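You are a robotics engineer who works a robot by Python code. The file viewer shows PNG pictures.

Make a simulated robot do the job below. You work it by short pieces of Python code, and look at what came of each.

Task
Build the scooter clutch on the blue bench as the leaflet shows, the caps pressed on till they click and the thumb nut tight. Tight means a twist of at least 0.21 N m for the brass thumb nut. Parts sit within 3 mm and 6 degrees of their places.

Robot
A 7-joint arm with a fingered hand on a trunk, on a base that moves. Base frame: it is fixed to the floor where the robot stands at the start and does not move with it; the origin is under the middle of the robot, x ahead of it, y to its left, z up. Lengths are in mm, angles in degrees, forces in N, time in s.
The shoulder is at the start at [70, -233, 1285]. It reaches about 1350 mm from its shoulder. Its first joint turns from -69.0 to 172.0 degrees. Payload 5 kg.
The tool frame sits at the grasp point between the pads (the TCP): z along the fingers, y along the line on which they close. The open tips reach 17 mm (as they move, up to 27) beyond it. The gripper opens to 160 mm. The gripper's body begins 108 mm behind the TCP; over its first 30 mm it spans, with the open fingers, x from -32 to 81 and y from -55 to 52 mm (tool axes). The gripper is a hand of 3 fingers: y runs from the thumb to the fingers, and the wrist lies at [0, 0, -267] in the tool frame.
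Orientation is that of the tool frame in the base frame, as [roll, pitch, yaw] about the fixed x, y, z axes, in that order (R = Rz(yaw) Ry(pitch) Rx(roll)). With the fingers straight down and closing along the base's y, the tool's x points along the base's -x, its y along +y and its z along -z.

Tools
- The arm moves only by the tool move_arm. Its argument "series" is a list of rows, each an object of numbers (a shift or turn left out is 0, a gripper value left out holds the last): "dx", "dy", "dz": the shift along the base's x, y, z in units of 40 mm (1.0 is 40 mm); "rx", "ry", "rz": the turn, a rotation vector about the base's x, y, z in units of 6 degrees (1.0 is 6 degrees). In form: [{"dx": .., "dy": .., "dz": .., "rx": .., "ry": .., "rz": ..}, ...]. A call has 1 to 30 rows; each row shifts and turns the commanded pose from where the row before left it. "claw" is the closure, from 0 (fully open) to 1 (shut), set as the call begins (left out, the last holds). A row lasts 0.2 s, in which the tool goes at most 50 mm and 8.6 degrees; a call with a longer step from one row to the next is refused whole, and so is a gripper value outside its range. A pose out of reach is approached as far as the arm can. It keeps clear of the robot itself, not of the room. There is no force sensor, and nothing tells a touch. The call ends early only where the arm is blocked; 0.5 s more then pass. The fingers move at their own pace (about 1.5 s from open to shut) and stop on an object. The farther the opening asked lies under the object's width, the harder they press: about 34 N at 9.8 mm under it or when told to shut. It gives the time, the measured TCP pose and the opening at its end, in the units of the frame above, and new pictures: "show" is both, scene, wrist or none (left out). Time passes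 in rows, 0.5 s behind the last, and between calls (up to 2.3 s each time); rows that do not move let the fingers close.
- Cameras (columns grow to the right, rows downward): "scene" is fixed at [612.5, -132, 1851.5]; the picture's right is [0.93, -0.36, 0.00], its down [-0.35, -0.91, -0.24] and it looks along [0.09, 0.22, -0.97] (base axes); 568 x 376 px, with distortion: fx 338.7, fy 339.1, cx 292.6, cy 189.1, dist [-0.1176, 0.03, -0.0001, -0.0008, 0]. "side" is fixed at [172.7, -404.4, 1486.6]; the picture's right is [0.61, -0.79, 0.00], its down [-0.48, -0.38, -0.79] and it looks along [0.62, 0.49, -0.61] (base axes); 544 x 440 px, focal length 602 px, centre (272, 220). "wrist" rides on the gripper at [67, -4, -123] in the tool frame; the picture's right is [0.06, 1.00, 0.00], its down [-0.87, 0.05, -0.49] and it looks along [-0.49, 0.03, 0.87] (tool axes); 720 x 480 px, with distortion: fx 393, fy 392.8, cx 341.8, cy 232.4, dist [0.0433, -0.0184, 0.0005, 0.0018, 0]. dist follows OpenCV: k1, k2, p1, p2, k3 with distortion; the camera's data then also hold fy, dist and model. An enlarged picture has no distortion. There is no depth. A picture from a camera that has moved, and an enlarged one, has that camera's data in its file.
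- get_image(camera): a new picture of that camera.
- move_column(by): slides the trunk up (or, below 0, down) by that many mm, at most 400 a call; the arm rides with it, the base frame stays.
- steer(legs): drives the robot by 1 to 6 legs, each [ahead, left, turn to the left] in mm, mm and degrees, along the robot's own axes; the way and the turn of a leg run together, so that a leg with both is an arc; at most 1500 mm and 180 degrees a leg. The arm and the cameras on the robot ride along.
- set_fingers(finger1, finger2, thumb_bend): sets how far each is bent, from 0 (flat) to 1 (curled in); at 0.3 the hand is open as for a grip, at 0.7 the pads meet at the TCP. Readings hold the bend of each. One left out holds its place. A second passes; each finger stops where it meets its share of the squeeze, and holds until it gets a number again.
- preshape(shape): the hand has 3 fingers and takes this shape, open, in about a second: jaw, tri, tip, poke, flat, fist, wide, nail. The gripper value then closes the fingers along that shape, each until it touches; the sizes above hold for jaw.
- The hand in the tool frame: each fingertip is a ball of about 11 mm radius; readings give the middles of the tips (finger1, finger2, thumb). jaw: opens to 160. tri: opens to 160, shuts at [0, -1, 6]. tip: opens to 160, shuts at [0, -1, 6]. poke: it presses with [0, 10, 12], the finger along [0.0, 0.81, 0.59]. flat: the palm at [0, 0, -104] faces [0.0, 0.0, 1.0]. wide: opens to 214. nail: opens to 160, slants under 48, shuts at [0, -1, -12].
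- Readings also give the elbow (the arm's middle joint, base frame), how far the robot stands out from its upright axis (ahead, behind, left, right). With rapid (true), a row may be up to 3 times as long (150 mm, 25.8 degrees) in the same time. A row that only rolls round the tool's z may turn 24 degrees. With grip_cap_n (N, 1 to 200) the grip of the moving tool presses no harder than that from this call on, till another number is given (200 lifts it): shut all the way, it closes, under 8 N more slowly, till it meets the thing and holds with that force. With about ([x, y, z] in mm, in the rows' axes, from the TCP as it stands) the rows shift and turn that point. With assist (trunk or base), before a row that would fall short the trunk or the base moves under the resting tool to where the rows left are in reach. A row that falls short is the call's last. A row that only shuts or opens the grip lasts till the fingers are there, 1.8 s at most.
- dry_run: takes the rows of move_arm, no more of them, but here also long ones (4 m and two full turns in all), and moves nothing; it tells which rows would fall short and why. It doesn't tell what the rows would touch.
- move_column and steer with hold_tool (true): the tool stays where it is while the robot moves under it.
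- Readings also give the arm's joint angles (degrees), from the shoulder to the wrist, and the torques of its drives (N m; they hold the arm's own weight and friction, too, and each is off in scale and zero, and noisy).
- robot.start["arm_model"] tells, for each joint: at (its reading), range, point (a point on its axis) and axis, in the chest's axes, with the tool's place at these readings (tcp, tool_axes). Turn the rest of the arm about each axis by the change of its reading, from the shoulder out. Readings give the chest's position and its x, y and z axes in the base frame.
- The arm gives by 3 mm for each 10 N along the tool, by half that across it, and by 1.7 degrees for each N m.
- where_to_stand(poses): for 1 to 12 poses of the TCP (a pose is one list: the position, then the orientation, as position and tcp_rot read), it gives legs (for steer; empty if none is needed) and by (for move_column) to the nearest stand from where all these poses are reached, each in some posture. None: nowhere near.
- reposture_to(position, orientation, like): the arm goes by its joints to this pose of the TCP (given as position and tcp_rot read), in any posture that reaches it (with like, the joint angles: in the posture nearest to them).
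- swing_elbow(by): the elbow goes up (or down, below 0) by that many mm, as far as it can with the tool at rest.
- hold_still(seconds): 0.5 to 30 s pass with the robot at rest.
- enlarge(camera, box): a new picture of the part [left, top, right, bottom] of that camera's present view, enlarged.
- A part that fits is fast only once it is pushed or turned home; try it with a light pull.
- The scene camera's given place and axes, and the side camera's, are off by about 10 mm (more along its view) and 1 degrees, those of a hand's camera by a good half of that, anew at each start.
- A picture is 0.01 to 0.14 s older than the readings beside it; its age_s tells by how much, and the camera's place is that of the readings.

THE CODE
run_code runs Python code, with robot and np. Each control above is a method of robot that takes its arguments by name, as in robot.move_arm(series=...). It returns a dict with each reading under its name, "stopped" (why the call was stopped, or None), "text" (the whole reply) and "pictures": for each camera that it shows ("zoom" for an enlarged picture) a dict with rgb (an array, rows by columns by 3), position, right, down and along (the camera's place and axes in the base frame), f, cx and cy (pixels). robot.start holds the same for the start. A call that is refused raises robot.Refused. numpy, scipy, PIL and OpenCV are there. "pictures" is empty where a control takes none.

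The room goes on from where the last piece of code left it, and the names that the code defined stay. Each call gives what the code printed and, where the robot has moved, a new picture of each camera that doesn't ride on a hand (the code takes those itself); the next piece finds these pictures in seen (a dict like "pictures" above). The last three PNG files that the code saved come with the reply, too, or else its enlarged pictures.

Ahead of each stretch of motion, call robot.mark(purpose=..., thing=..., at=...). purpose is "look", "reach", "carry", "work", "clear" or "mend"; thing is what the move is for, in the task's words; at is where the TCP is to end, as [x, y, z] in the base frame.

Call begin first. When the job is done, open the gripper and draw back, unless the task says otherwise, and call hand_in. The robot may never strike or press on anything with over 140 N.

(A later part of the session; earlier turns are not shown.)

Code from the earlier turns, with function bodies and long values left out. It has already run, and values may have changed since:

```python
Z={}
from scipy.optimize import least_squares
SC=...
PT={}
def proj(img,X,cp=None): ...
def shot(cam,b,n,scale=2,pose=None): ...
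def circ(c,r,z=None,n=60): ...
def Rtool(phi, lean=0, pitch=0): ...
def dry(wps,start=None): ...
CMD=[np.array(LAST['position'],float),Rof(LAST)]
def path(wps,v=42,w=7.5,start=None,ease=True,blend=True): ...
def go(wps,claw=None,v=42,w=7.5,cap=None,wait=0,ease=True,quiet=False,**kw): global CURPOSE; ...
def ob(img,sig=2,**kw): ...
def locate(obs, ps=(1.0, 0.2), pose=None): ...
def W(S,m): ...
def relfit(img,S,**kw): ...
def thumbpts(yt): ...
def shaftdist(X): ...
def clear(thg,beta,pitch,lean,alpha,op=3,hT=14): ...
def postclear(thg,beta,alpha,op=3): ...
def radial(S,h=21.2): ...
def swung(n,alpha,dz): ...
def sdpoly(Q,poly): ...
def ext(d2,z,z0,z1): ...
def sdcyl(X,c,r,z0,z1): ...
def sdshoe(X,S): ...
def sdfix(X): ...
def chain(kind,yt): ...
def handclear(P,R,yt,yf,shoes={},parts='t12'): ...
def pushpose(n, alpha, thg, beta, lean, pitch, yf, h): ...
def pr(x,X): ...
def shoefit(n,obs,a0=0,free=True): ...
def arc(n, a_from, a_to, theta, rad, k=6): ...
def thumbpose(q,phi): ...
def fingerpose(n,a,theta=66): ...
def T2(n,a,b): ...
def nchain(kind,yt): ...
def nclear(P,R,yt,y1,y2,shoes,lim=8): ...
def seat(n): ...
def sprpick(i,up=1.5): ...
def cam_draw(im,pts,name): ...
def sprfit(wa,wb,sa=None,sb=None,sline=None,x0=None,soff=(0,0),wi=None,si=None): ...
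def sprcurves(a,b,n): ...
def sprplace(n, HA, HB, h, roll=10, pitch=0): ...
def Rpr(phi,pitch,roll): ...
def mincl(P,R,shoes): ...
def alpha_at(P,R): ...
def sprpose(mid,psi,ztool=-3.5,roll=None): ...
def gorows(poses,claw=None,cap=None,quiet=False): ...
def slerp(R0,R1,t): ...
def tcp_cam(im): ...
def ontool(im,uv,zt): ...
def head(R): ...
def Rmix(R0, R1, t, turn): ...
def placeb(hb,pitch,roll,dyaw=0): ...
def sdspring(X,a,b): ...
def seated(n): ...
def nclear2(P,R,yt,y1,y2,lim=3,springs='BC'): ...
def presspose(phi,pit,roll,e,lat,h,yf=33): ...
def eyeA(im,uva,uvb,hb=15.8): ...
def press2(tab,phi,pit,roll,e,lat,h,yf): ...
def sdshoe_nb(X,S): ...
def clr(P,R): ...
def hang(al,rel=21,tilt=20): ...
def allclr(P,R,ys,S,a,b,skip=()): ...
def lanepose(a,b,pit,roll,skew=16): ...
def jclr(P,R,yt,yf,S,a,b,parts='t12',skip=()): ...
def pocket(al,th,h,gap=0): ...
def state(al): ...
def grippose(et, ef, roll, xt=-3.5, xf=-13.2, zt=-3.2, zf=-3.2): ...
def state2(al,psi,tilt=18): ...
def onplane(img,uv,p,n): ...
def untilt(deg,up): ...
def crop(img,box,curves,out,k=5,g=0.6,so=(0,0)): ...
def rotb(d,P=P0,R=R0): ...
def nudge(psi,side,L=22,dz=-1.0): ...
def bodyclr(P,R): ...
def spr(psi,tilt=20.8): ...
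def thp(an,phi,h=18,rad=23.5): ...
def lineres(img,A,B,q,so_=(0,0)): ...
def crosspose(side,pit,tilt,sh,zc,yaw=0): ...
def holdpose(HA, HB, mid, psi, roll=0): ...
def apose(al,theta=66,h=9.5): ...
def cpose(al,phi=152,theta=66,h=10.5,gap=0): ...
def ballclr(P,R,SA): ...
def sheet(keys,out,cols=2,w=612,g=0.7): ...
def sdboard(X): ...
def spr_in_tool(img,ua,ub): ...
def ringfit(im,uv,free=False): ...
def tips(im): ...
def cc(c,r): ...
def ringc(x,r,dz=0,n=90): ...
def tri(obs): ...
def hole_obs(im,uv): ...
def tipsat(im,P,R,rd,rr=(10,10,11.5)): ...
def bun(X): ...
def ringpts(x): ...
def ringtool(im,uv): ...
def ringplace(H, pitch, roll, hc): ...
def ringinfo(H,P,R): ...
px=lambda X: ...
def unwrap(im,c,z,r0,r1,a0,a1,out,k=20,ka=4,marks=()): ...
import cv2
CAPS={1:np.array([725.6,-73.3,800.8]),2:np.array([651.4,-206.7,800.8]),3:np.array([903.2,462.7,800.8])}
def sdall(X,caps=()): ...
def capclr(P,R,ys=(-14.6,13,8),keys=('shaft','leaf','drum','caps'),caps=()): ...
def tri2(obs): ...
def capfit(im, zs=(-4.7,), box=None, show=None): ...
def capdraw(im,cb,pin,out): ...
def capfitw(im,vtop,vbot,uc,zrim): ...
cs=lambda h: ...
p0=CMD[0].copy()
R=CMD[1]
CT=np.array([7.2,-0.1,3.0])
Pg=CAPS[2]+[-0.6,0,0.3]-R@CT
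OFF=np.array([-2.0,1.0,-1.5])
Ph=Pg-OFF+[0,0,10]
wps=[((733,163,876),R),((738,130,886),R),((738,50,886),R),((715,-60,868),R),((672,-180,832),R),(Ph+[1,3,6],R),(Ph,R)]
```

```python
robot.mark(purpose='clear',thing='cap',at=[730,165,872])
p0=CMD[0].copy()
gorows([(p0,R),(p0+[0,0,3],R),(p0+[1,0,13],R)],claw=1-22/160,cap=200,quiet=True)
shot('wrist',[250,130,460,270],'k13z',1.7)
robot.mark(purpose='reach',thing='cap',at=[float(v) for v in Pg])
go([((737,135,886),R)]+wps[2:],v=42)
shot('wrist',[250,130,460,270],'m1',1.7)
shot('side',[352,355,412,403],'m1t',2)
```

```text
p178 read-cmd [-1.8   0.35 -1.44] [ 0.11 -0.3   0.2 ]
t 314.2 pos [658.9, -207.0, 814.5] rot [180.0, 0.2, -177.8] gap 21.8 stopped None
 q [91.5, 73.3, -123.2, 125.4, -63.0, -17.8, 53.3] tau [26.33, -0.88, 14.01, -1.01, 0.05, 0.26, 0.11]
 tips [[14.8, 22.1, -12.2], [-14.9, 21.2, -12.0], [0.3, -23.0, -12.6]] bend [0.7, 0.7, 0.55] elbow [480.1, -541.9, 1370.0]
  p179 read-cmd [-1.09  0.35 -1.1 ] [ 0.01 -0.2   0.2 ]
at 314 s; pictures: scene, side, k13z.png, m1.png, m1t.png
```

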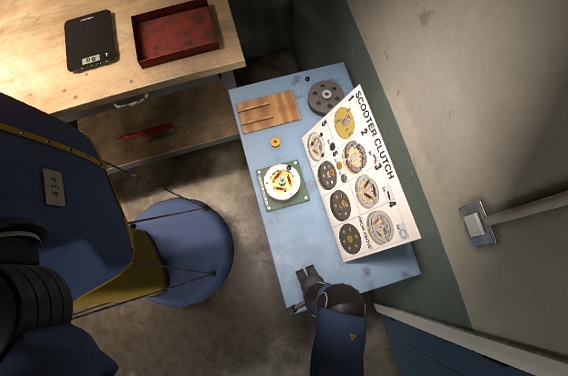

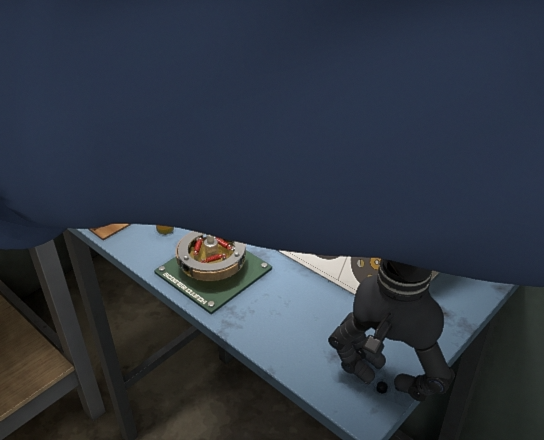

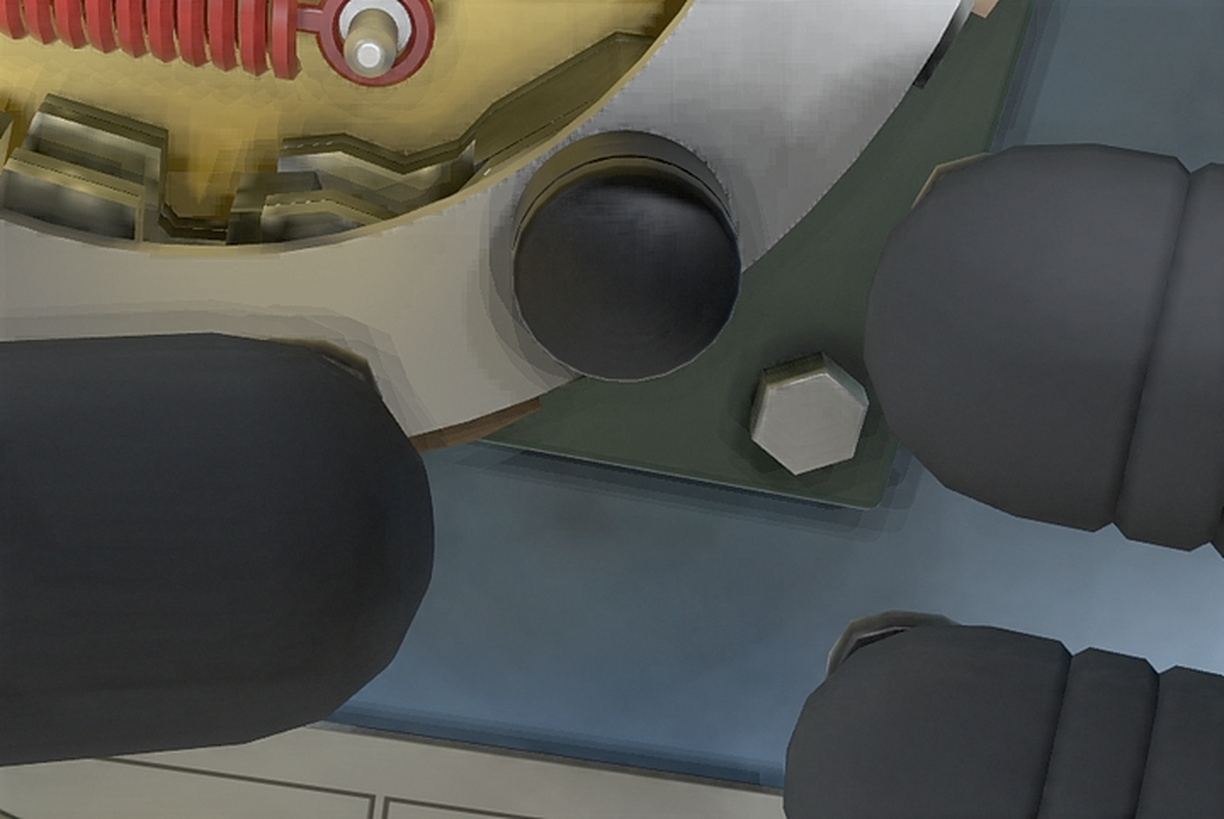

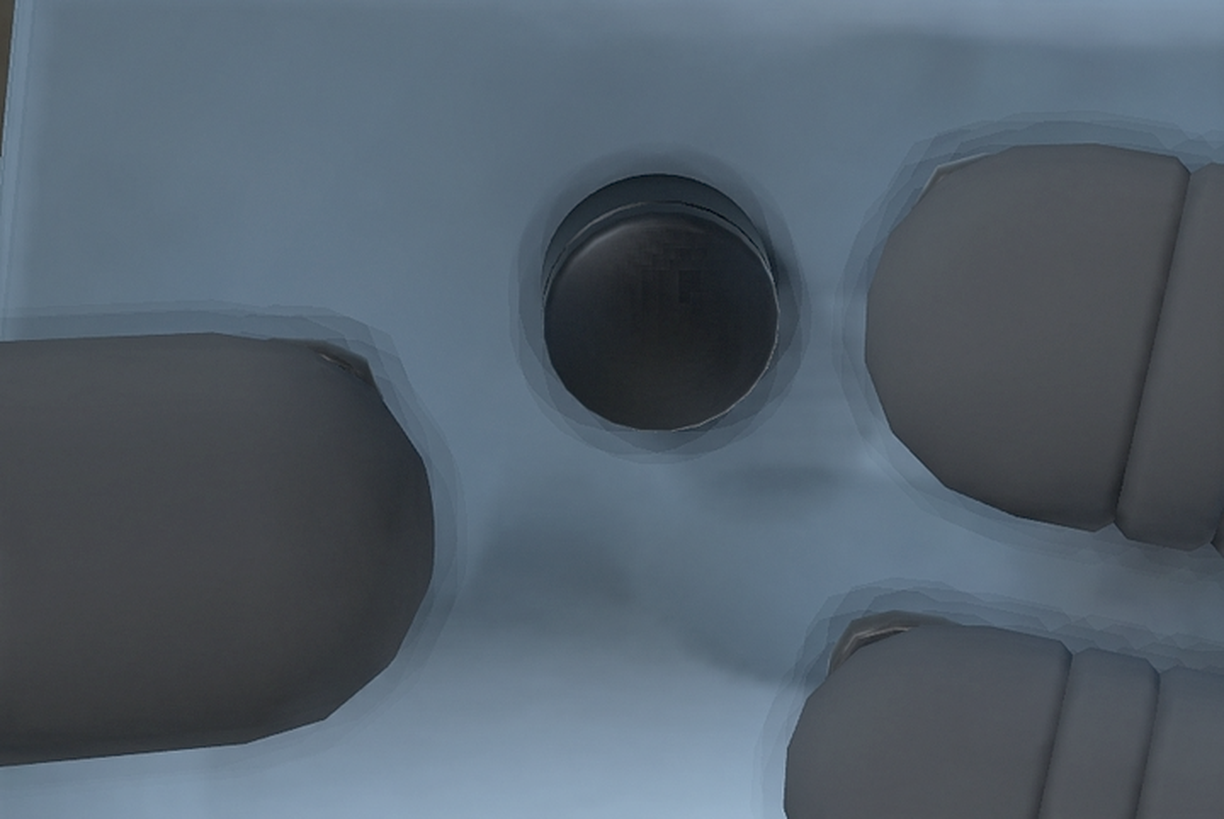

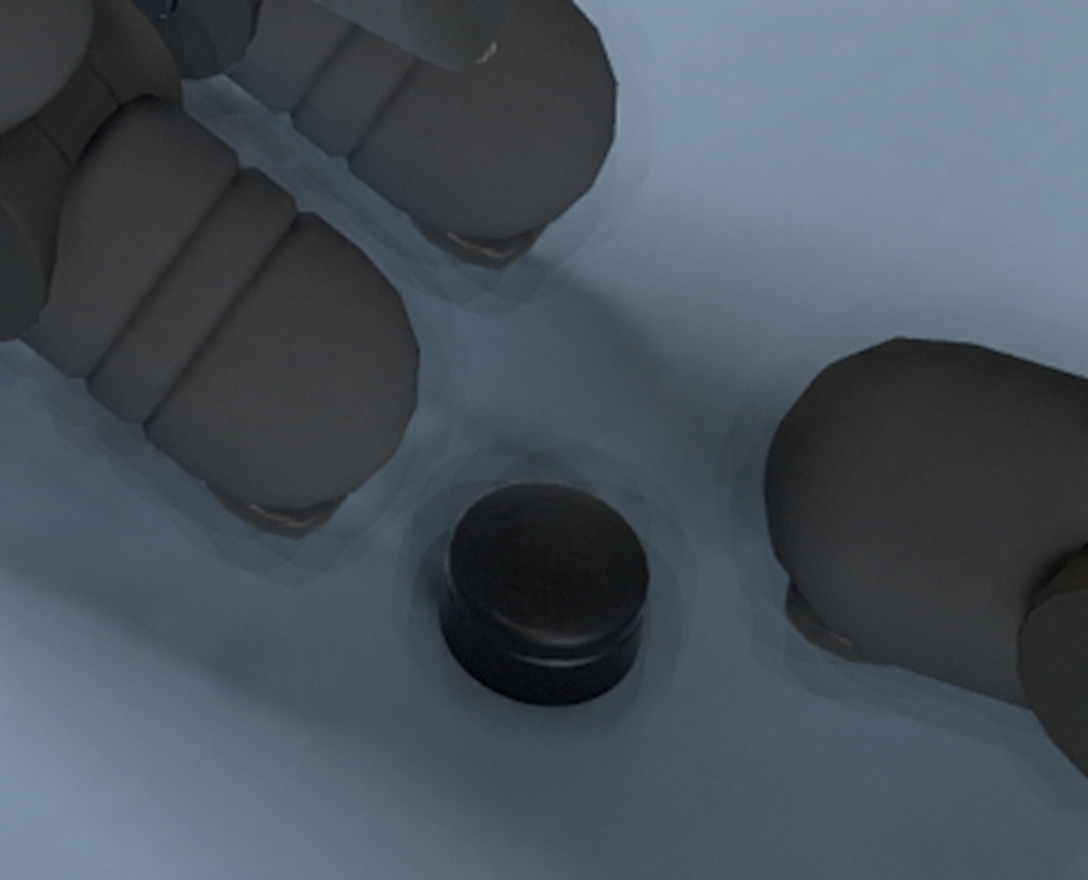

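```python
def capsil(im,u0,v0,rad=175):
    a=np.asarray(Z[im]['rgb']).astype(np.float32); s=SC[im]
    a=cv2.resize(a,None,fx=s,fy=s,interpolation=cv2.INTER_CUBIC); g=cv2.GaussianBlur(a[...,2],(0,0),1.2)
    pts=[]
    for t in np.radians(np.arange(0,360,4)):
        rr=np.arange(95,rad,.5); uu=u0+rr*np.cos(t); vv=v0+rr*np.sin(t)
        p=cv2.remap(g,uu[None].astype(np.float32),vv[None].astype(np.float32),cv2.INTER_LINEAR)[0]; k=np.argmax(np.gradient(p)); pts.append((uu[k],vv[k]))
    return np.array(pts)
from scipy.spatial import ConvexHull
def capfit3(im,u0,v0,z0):
    pts=capsil(im,u0,v0); P,R=tcp_cam(im)
    def f(x):
        C=np.vstack([circ(x,7.45,n=60),circ(x+[0,0,-5.3],7.45,n=60),circ(x+[0,0,-7.5],7.3,n=60)]); uv=proj(im,P+C@R.T); h=ConvexHull(uv).equations
        return (pts@h[:,:2].T+h[:,2]).max(1)
    s=least_squares(f,np.array([7.,0,z0]),loss='cauchy',f_scale=1.); print(im,'cap bottom in tool',s.x,'med res',np.median(np.abs(s.fun)).round(2)); return s.x
c1=capfit3('k1',641,290,14); c2=capfit3('k2',632,322,3); c3=capfit3('k3',615,367,3); c4=capfit3('k4',622,362,3); m=capfit3('m1',661,304,14)
```

```text
k1 cap bottom in tool [ 6.75  1.11 14.92] med res 0.39
k2 cap bottom in tool [8.96 0.13 3.48] med res 0.41
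k3 cap bottom in tool [ 6.25 -0.79  2.62] med res 0.39
k4 cap bottom in tool [ 6.32 -0.3   3.21] med res 0.38
m1 cap bottom in tool [ 6.71  2.47 13.09] med res 0.41
at 314 s; pictures: none, as the robot has not moved
```

```python
CTF=np.array([6.8,-0.1,3.2]); R=CMD[1]
d=R@(m-CTF+[0.4,0,0]); print(d)
p0=CMD[0].copy()
gorows([(p0+d*[1,1,.4],R),(p0+d*[1,1,.85],R),(p0+d,R)],claw=1-17/160)
shot('wrist',[250,130,460,270],'m2',1.7)
m=capfit3('m2',628,355,3)
```

```text
[-0.4   2.56 -9.89]
t 315.1 pos [657.6, -204.5, 803.5] rot [180.0, 0.2, -177.8] gap 16.6 stopped None
 q [90.4, 72.6, -123.3, 124.8, -61.9, -18.5, 53.2] tau [26.27, -0.6, 14.04, -0.8, 0.19, 0.34, -0.06]
 tips [[14.8, 19.0, -11.6], [-14.3, 18.8, -12.5], [0.6, -19.7, -13.2]] bend [0.71, 0.71, 0.57] elbow [487.4, -536.1, 1366.9]
  p180 read-cmd [-1.99  0.29 -2.21] [ 0.01 -0.2   0.2 ]
m2 cap bottom in tool [ 6.58 -0.44  3.3 ] med res 0.35
at 315 s; pictures: scene, side, m2.png
```

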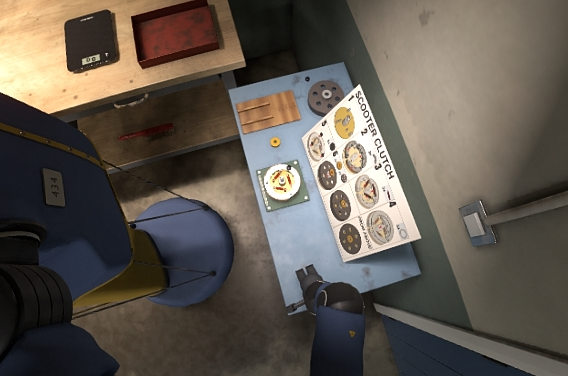

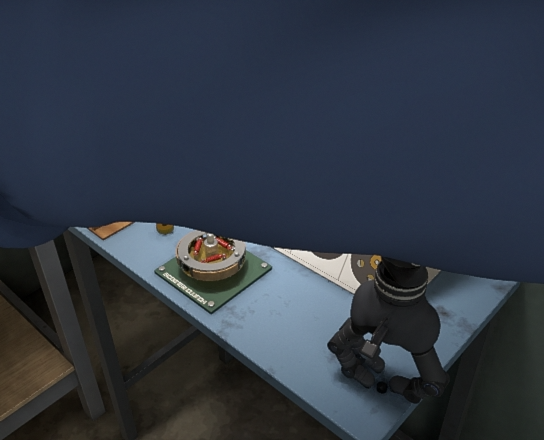

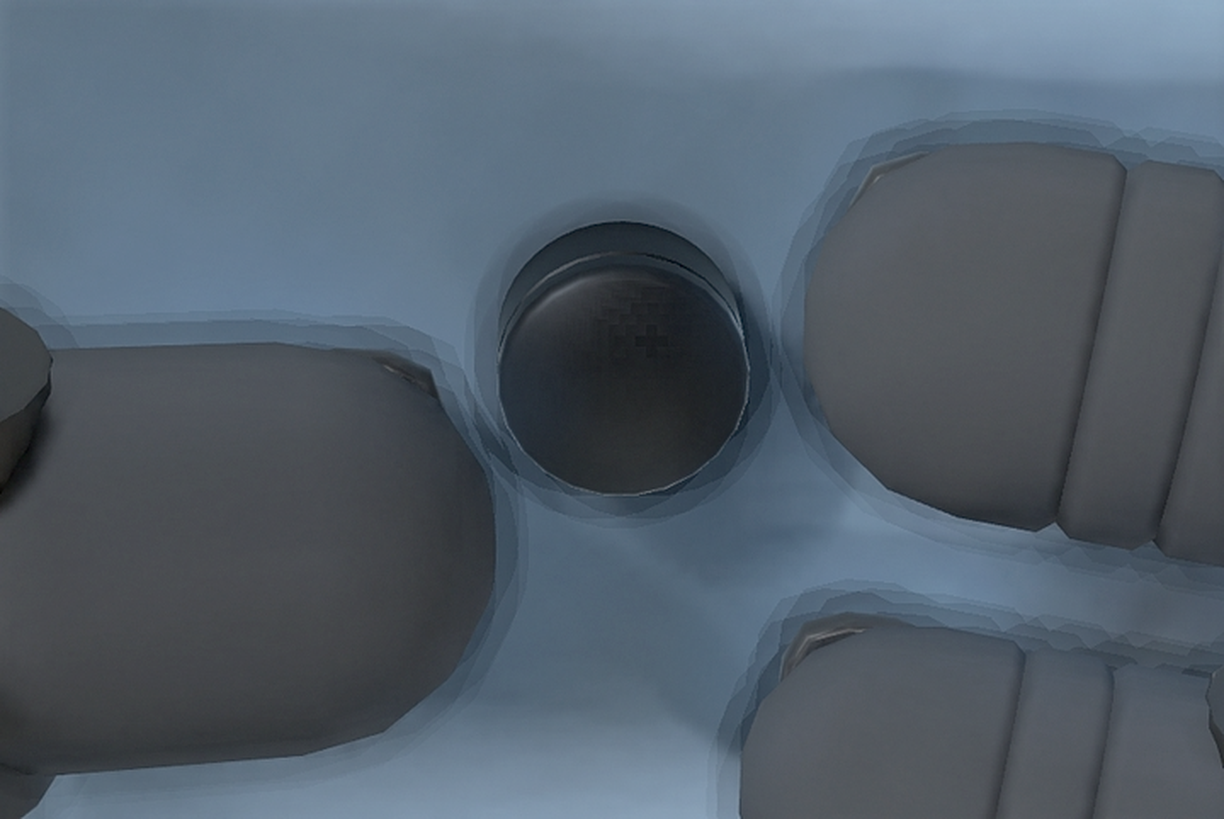

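```python
p0=CMD[0].copy(); R=CMD[1]
gorows([(p0,R)]*2,claw=1.0,cap=3,quiet=True)
robot.mark(purpose='carry',thing='cap',at=[650.0,147.0,857.0])
gorows([(p0+[0,0,3],R),(p0+[0,0,9],R)])
shot('wrist',[250,130,460,270],'m3',1.7)
```

```text
p181 read-cmd [-2.09  0.29 -2.31] [ 0.01 -0.2   0.2 ]
t 316.9 pos [657.2, -204.1, 812.8] rot [180.0, 0.3, -177.8] gap 2.7 stopped None
 q [91.0, 73.0, -122.8, 125.6, -63.0, -18.1, 53.7] tau [25.84, -1.87, 13.52, -0.82, 0.07, 0.41, 0.03]
 tips [[14.7, 13.3, -9.1], [-14.8, 9.2, -12.3], [0.4, -15.5, -12.6]] bend [0.73, 0.75, 0.6] elbow [483.8, -542.7, 1369.1]
  p182 read-cmd [-2.39  0.69 -1.91] [ 0.01 -0.3   0.2 ]
at 317 s; pictures: scene, side, m3.png
```

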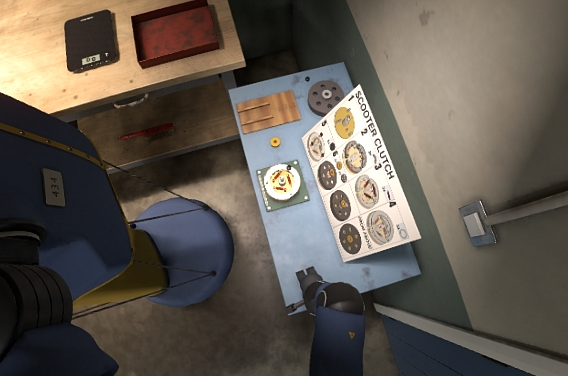

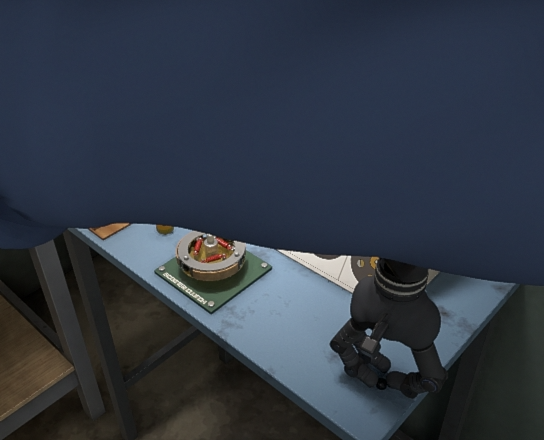

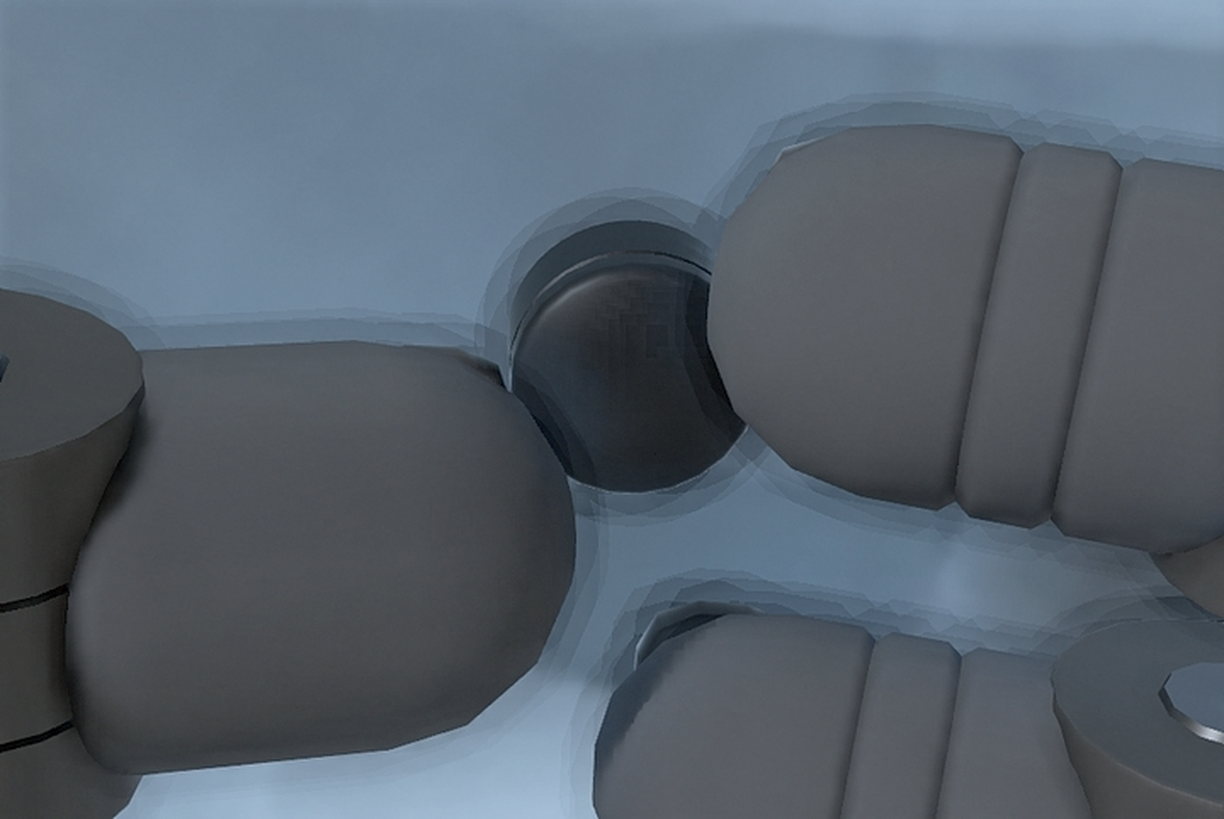

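```python
CTm,res=capfitw('m3',221,492,636,-4.6); print(CTm,res)
R0=CMD[1]; R=Rtool(96); OFF=np.array([-1.5,1.0,-1.5])
Pp=PT['pinA']+[0,0,5.5]-R@CTm; print(Pp,capclr(Pp-[0,0,11],R,ys=(-15,13,4)))
robot.mark(purpose='carry',thing='cap',at=[float(Pp[0]),float(Pp[1]),857.0])
wps=[((655,-180,840),R0),((643,-90,868),slerp(R0,R,.4)),((632,30,882),R),((633,115,882),R),(Pp-OFF+[-7,-4,7],R),(Pp-OFF,R)]
print(min(min(capclr(p,r,ys=(-15,13,9)).values()) for p,r in path(wps,v=10)))
go(wps,v=42)
shot('wrist',[150,110,540,370],'m4',1.7)
shot('wrist',[250,130,460,270],'m4z',1.7)
shot('side',[166,232,214,271],'m4t',2)
print({k:np.round(proj('m4',PT[k])) for k in ('pinA','pinB','pinC','postA','postB','postC','shaft','boltNW','boltSW','boltSE','boltNE')})
```

```text
[6.9  0.56 2.9 ] [-1.71  1.83  0.  ]
[649.91 147.14 868.12] {'2shaft': 8.8, 'tshaft': 13.8}
12.8
t 319.6 pos [650.4, 147.2, 868.2] rot [180.0, -0.2, -174.2] gap 3.2 stopped None
 q [91.6, 31.1, -114.5, 128.2, -70.3, -13.4, 96.4] tau [44.22, -1.03, 15.07, -1.78, 0.15, 0.23, 0.06]
 tips [[15.5, 13.4, -10.9], [-14.8, 9.2, -12.3], [0.4, -15.5, -12.6]] bend [0.73, 0.75, 0.6] elbow [748.3, -235.4, 1377.4]
  p183 read-cmd [-1.01  1.06 -1.42] [-0.02  0.2  -0.2 ]
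{'pinA': array([656., 212.]), 'pinB': array([156., 515.]), 'pinC': array([673., 711.]), 'postA': array([624., 344.]), 'postB': array([303., 448.]), 'postC': array([566., 618.]), 'shaft': array([471., 695.]), 'boltNW': array([988.,  92.]), 'boltSW': array([ 190., -128.]), 'boltSE': array([122., 546.]), 'boltNE': array([740., 672.])}
at 320 s; pictures: scene, side, m4.png, m4z.png, m4t.png
```

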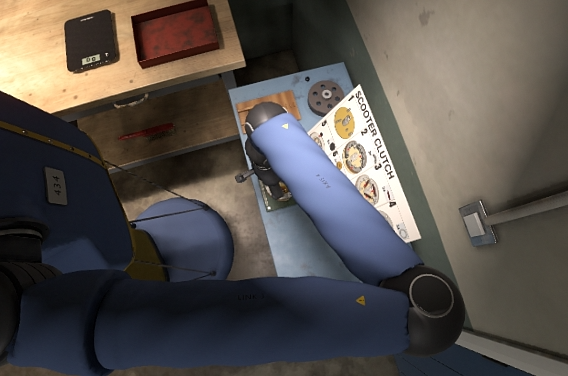

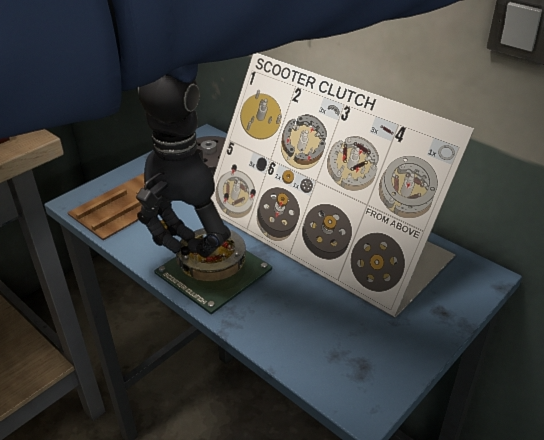

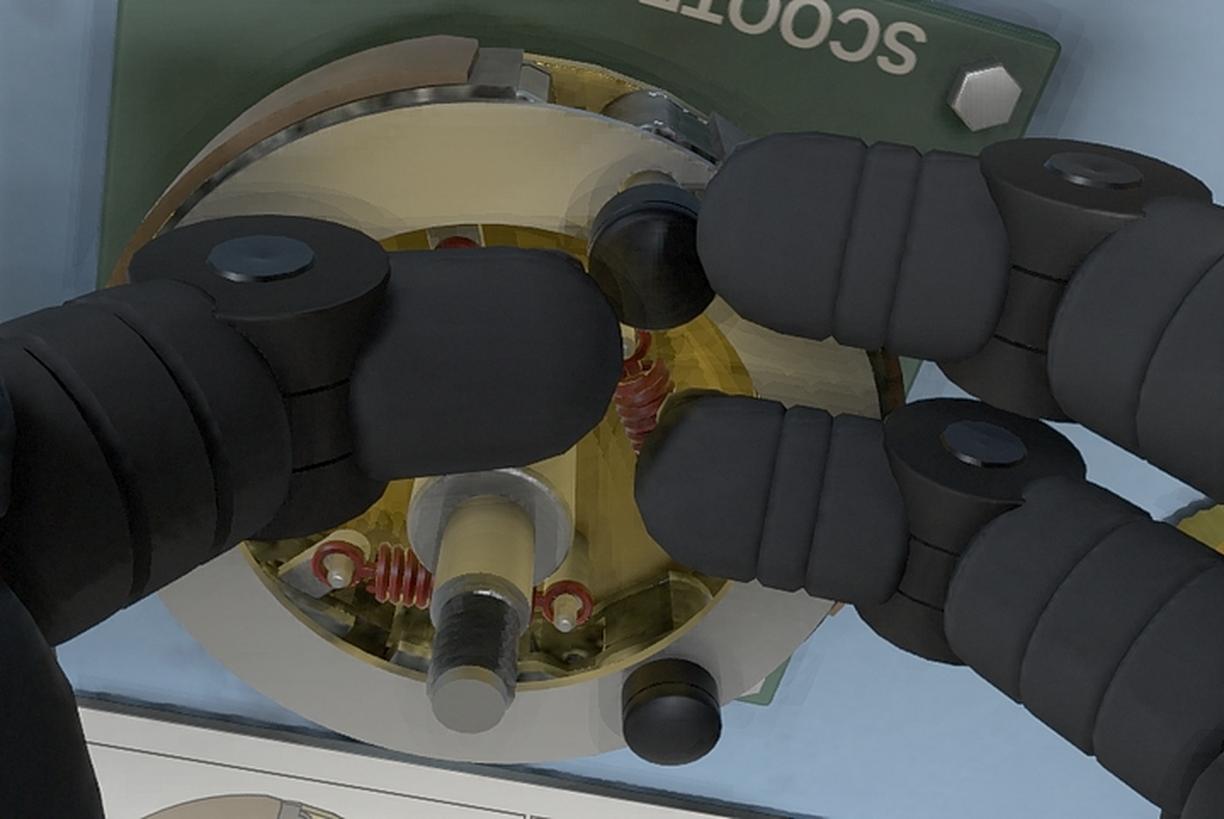

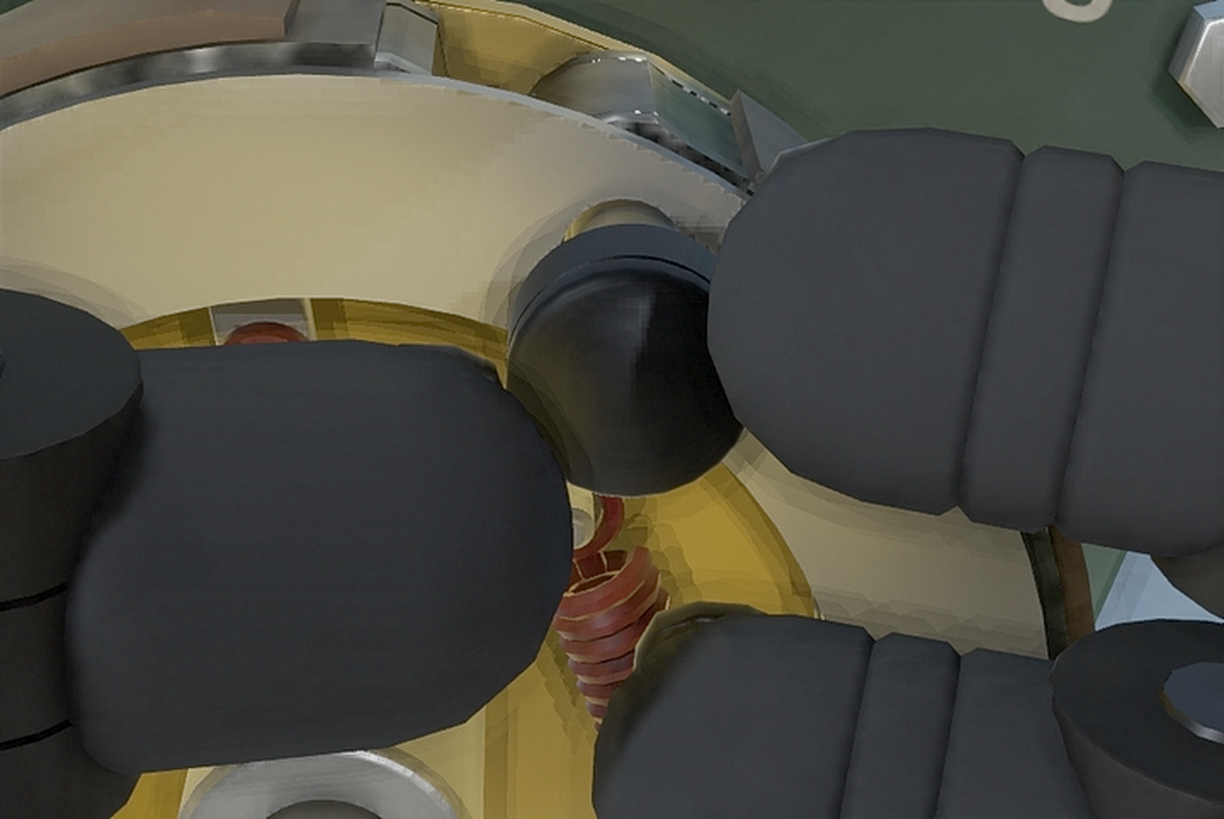

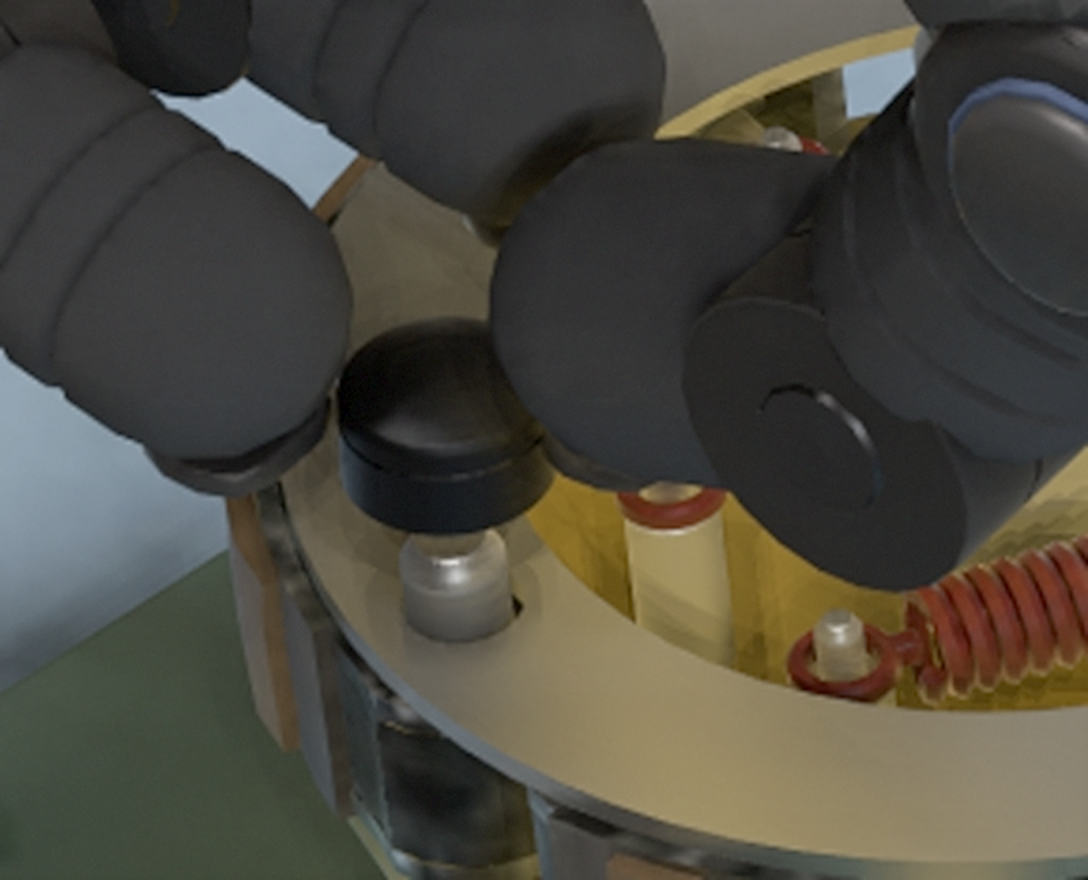

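```python
locate(ob('m4',1.5,shaft=(469,703),postC=(566,625))+ob('m4',2,boltNW=(987,98)),ps=(1,.15))
P,R=tcp_cam('m4'); 
for z in (-5.3,-4.3):
    c,res=capfitw('m4z',224,496,634,z); print(c,res,'cap-pin',P+R@c-PT['pinA'])
c,res=capfitw('m4z',224,496,634,-4.8); cb=P+R@c
capdraw('m4z',cb,PT['pinA'],'v1.png'); capdraw('m4t',cb,PT['pinA'],'v2.png')
```

```text
locate [-0.79  0.03 -0.45 -0.05  0.06 -0.02] res [ 0.38  0.38 -0.55 -0.69  0.07 -0.06]
true-cmd (array([-1.81,  1.09, -1.87]), array([-0.07,  0.26, -0.22]))
[6.8  0.46 2.2 ] [-1.69  1.81  0.  ] cap-pin [ 0.23 -0.46  7.19]
[6.37 0.54 3.2 ] [-0.66  0.71  0.  ] cap-pin [ 0.64 -0.33  6.19]
at 320 s; pictures: v1.png, v2.png
```

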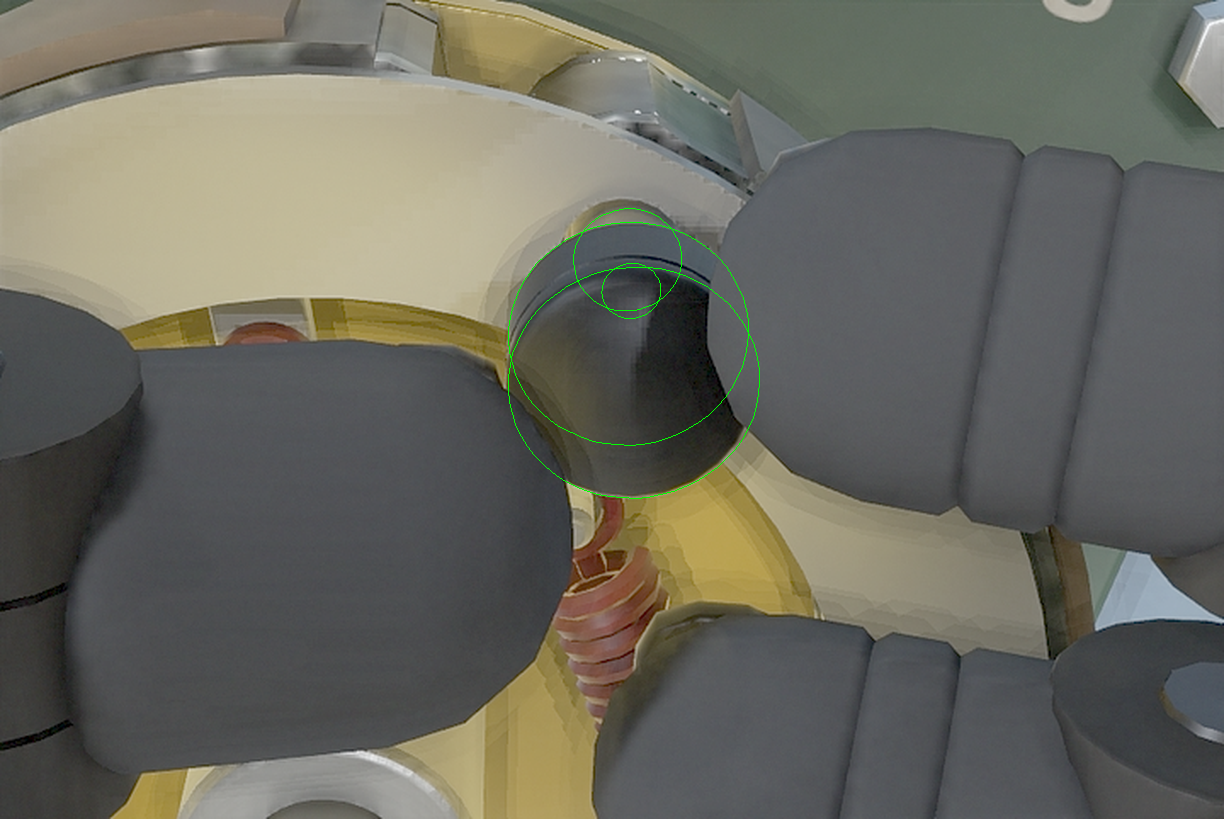

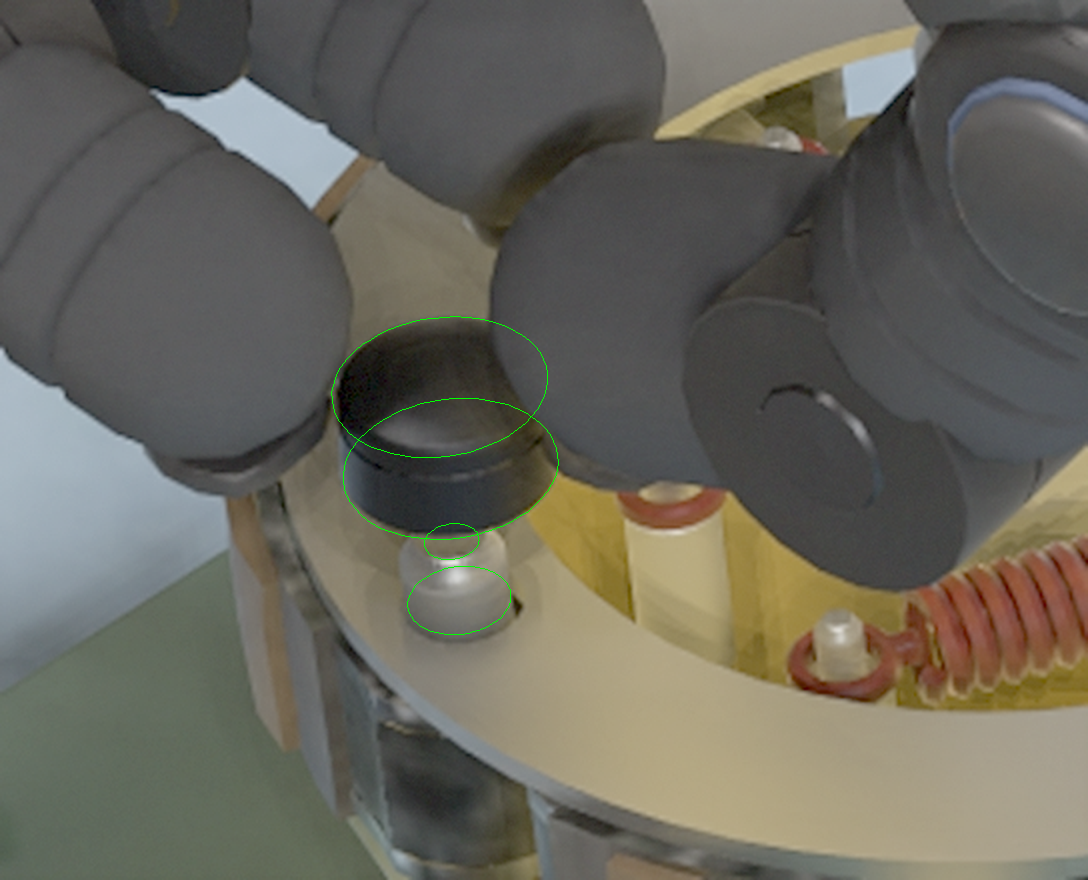

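```python
p0=CMD[0].copy(); R=CMD[1]
gorows([(p0+[-0.4,0.4,-3.5],R),(p0+[-0.4,0.4,-7],R),(p0+[-0.4,0.4,-9.3],R)])
shot('wrist',[250,130,460,270],'m5z',1.7)
shot('side',[166,232,214,271],'m5t',2)
```

```text
t 320.4 pos [649.1, 147.5, 858.3] rot [179.9, -0.1, -174.2] gap 3.2 stopped None
 q [90.8, 31.2, -114.8, 127.9, -69.9, -14.3, 95.9] tau [44.47, 0.4, 13.48, -1.62, -0.44, 0.24, -0.05]
 tips [[15.5, 13.4, -10.9], [-14.8, 9.2, -12.3], [0.4, -15.5, -12.6]] bend [0.73, 0.75, 0.6] elbow [748.4, -234.6, 1371.9]
  p184 read-cmd [-1.91  0.96 -2.02] [ 0.09  0.11 -0.2 ]
at 320 s; pictures: scene, side, m5z.png, m5t.png
```

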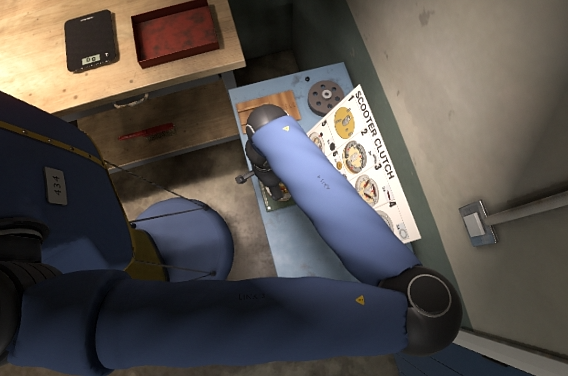

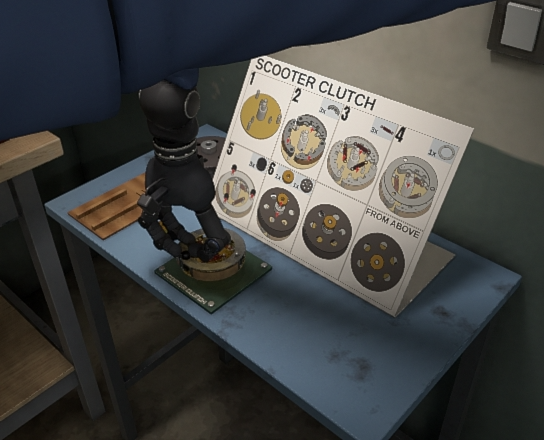

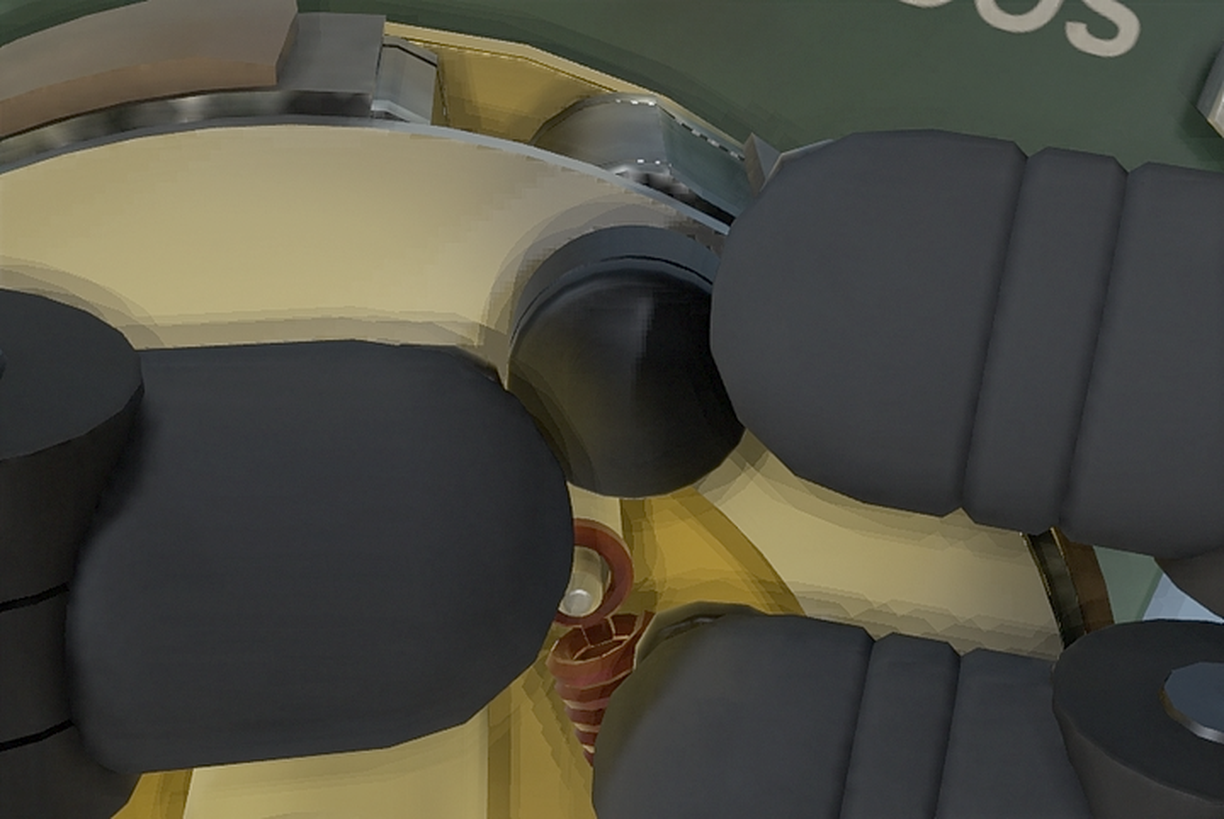

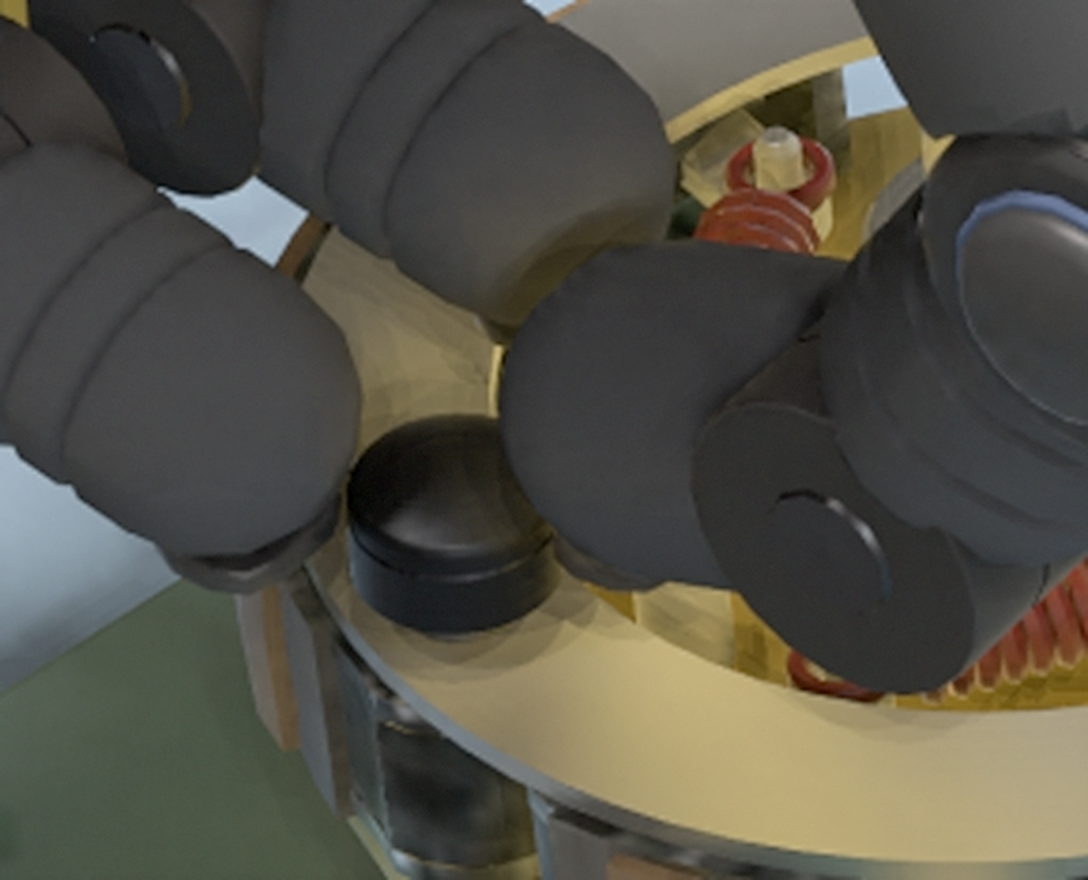

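```python
robot.mark(purpose='work',thing='cap',at=[649.5,147.3,856.0])
p0=CMD[0].copy(); R=CMD[1]
gorows([(p0+[0,0,dz],R) for dz in (-1.7,-3.6,-5.6,-7.6,-9.3)],cap=14)
shot('wrist',[250,130,460,270],'m6z',1.7)
shot('side',[166,232,214,271],'m6t',2)
```

```text
t 321.6 pos [648.7, 147.3, 856.2] rot [179.9, -0.2, -174.1] gap 2.6 stopped None
 q [90.3, 31.2, -114.9, 127.4, -69.7, -14.5, 95.3] tau [38.61, -0.78, 10.69, -3.86, 0.67, 0.13, 0.06]
 tips [[15.1, 13.4, -10.9], [-15.0, 4.2, -14.7], [0.8, -13.7, -13.6]] bend [0.73, 0.77, 0.6] elbow [747.8, -236.7, 1370.0]
  p185 read-cmd [-2.31  0.76  5.18] [ 0.08  0.21 -0.1 ]
at 322 s; pictures: scene, side, m6z.png, m6t.png
```

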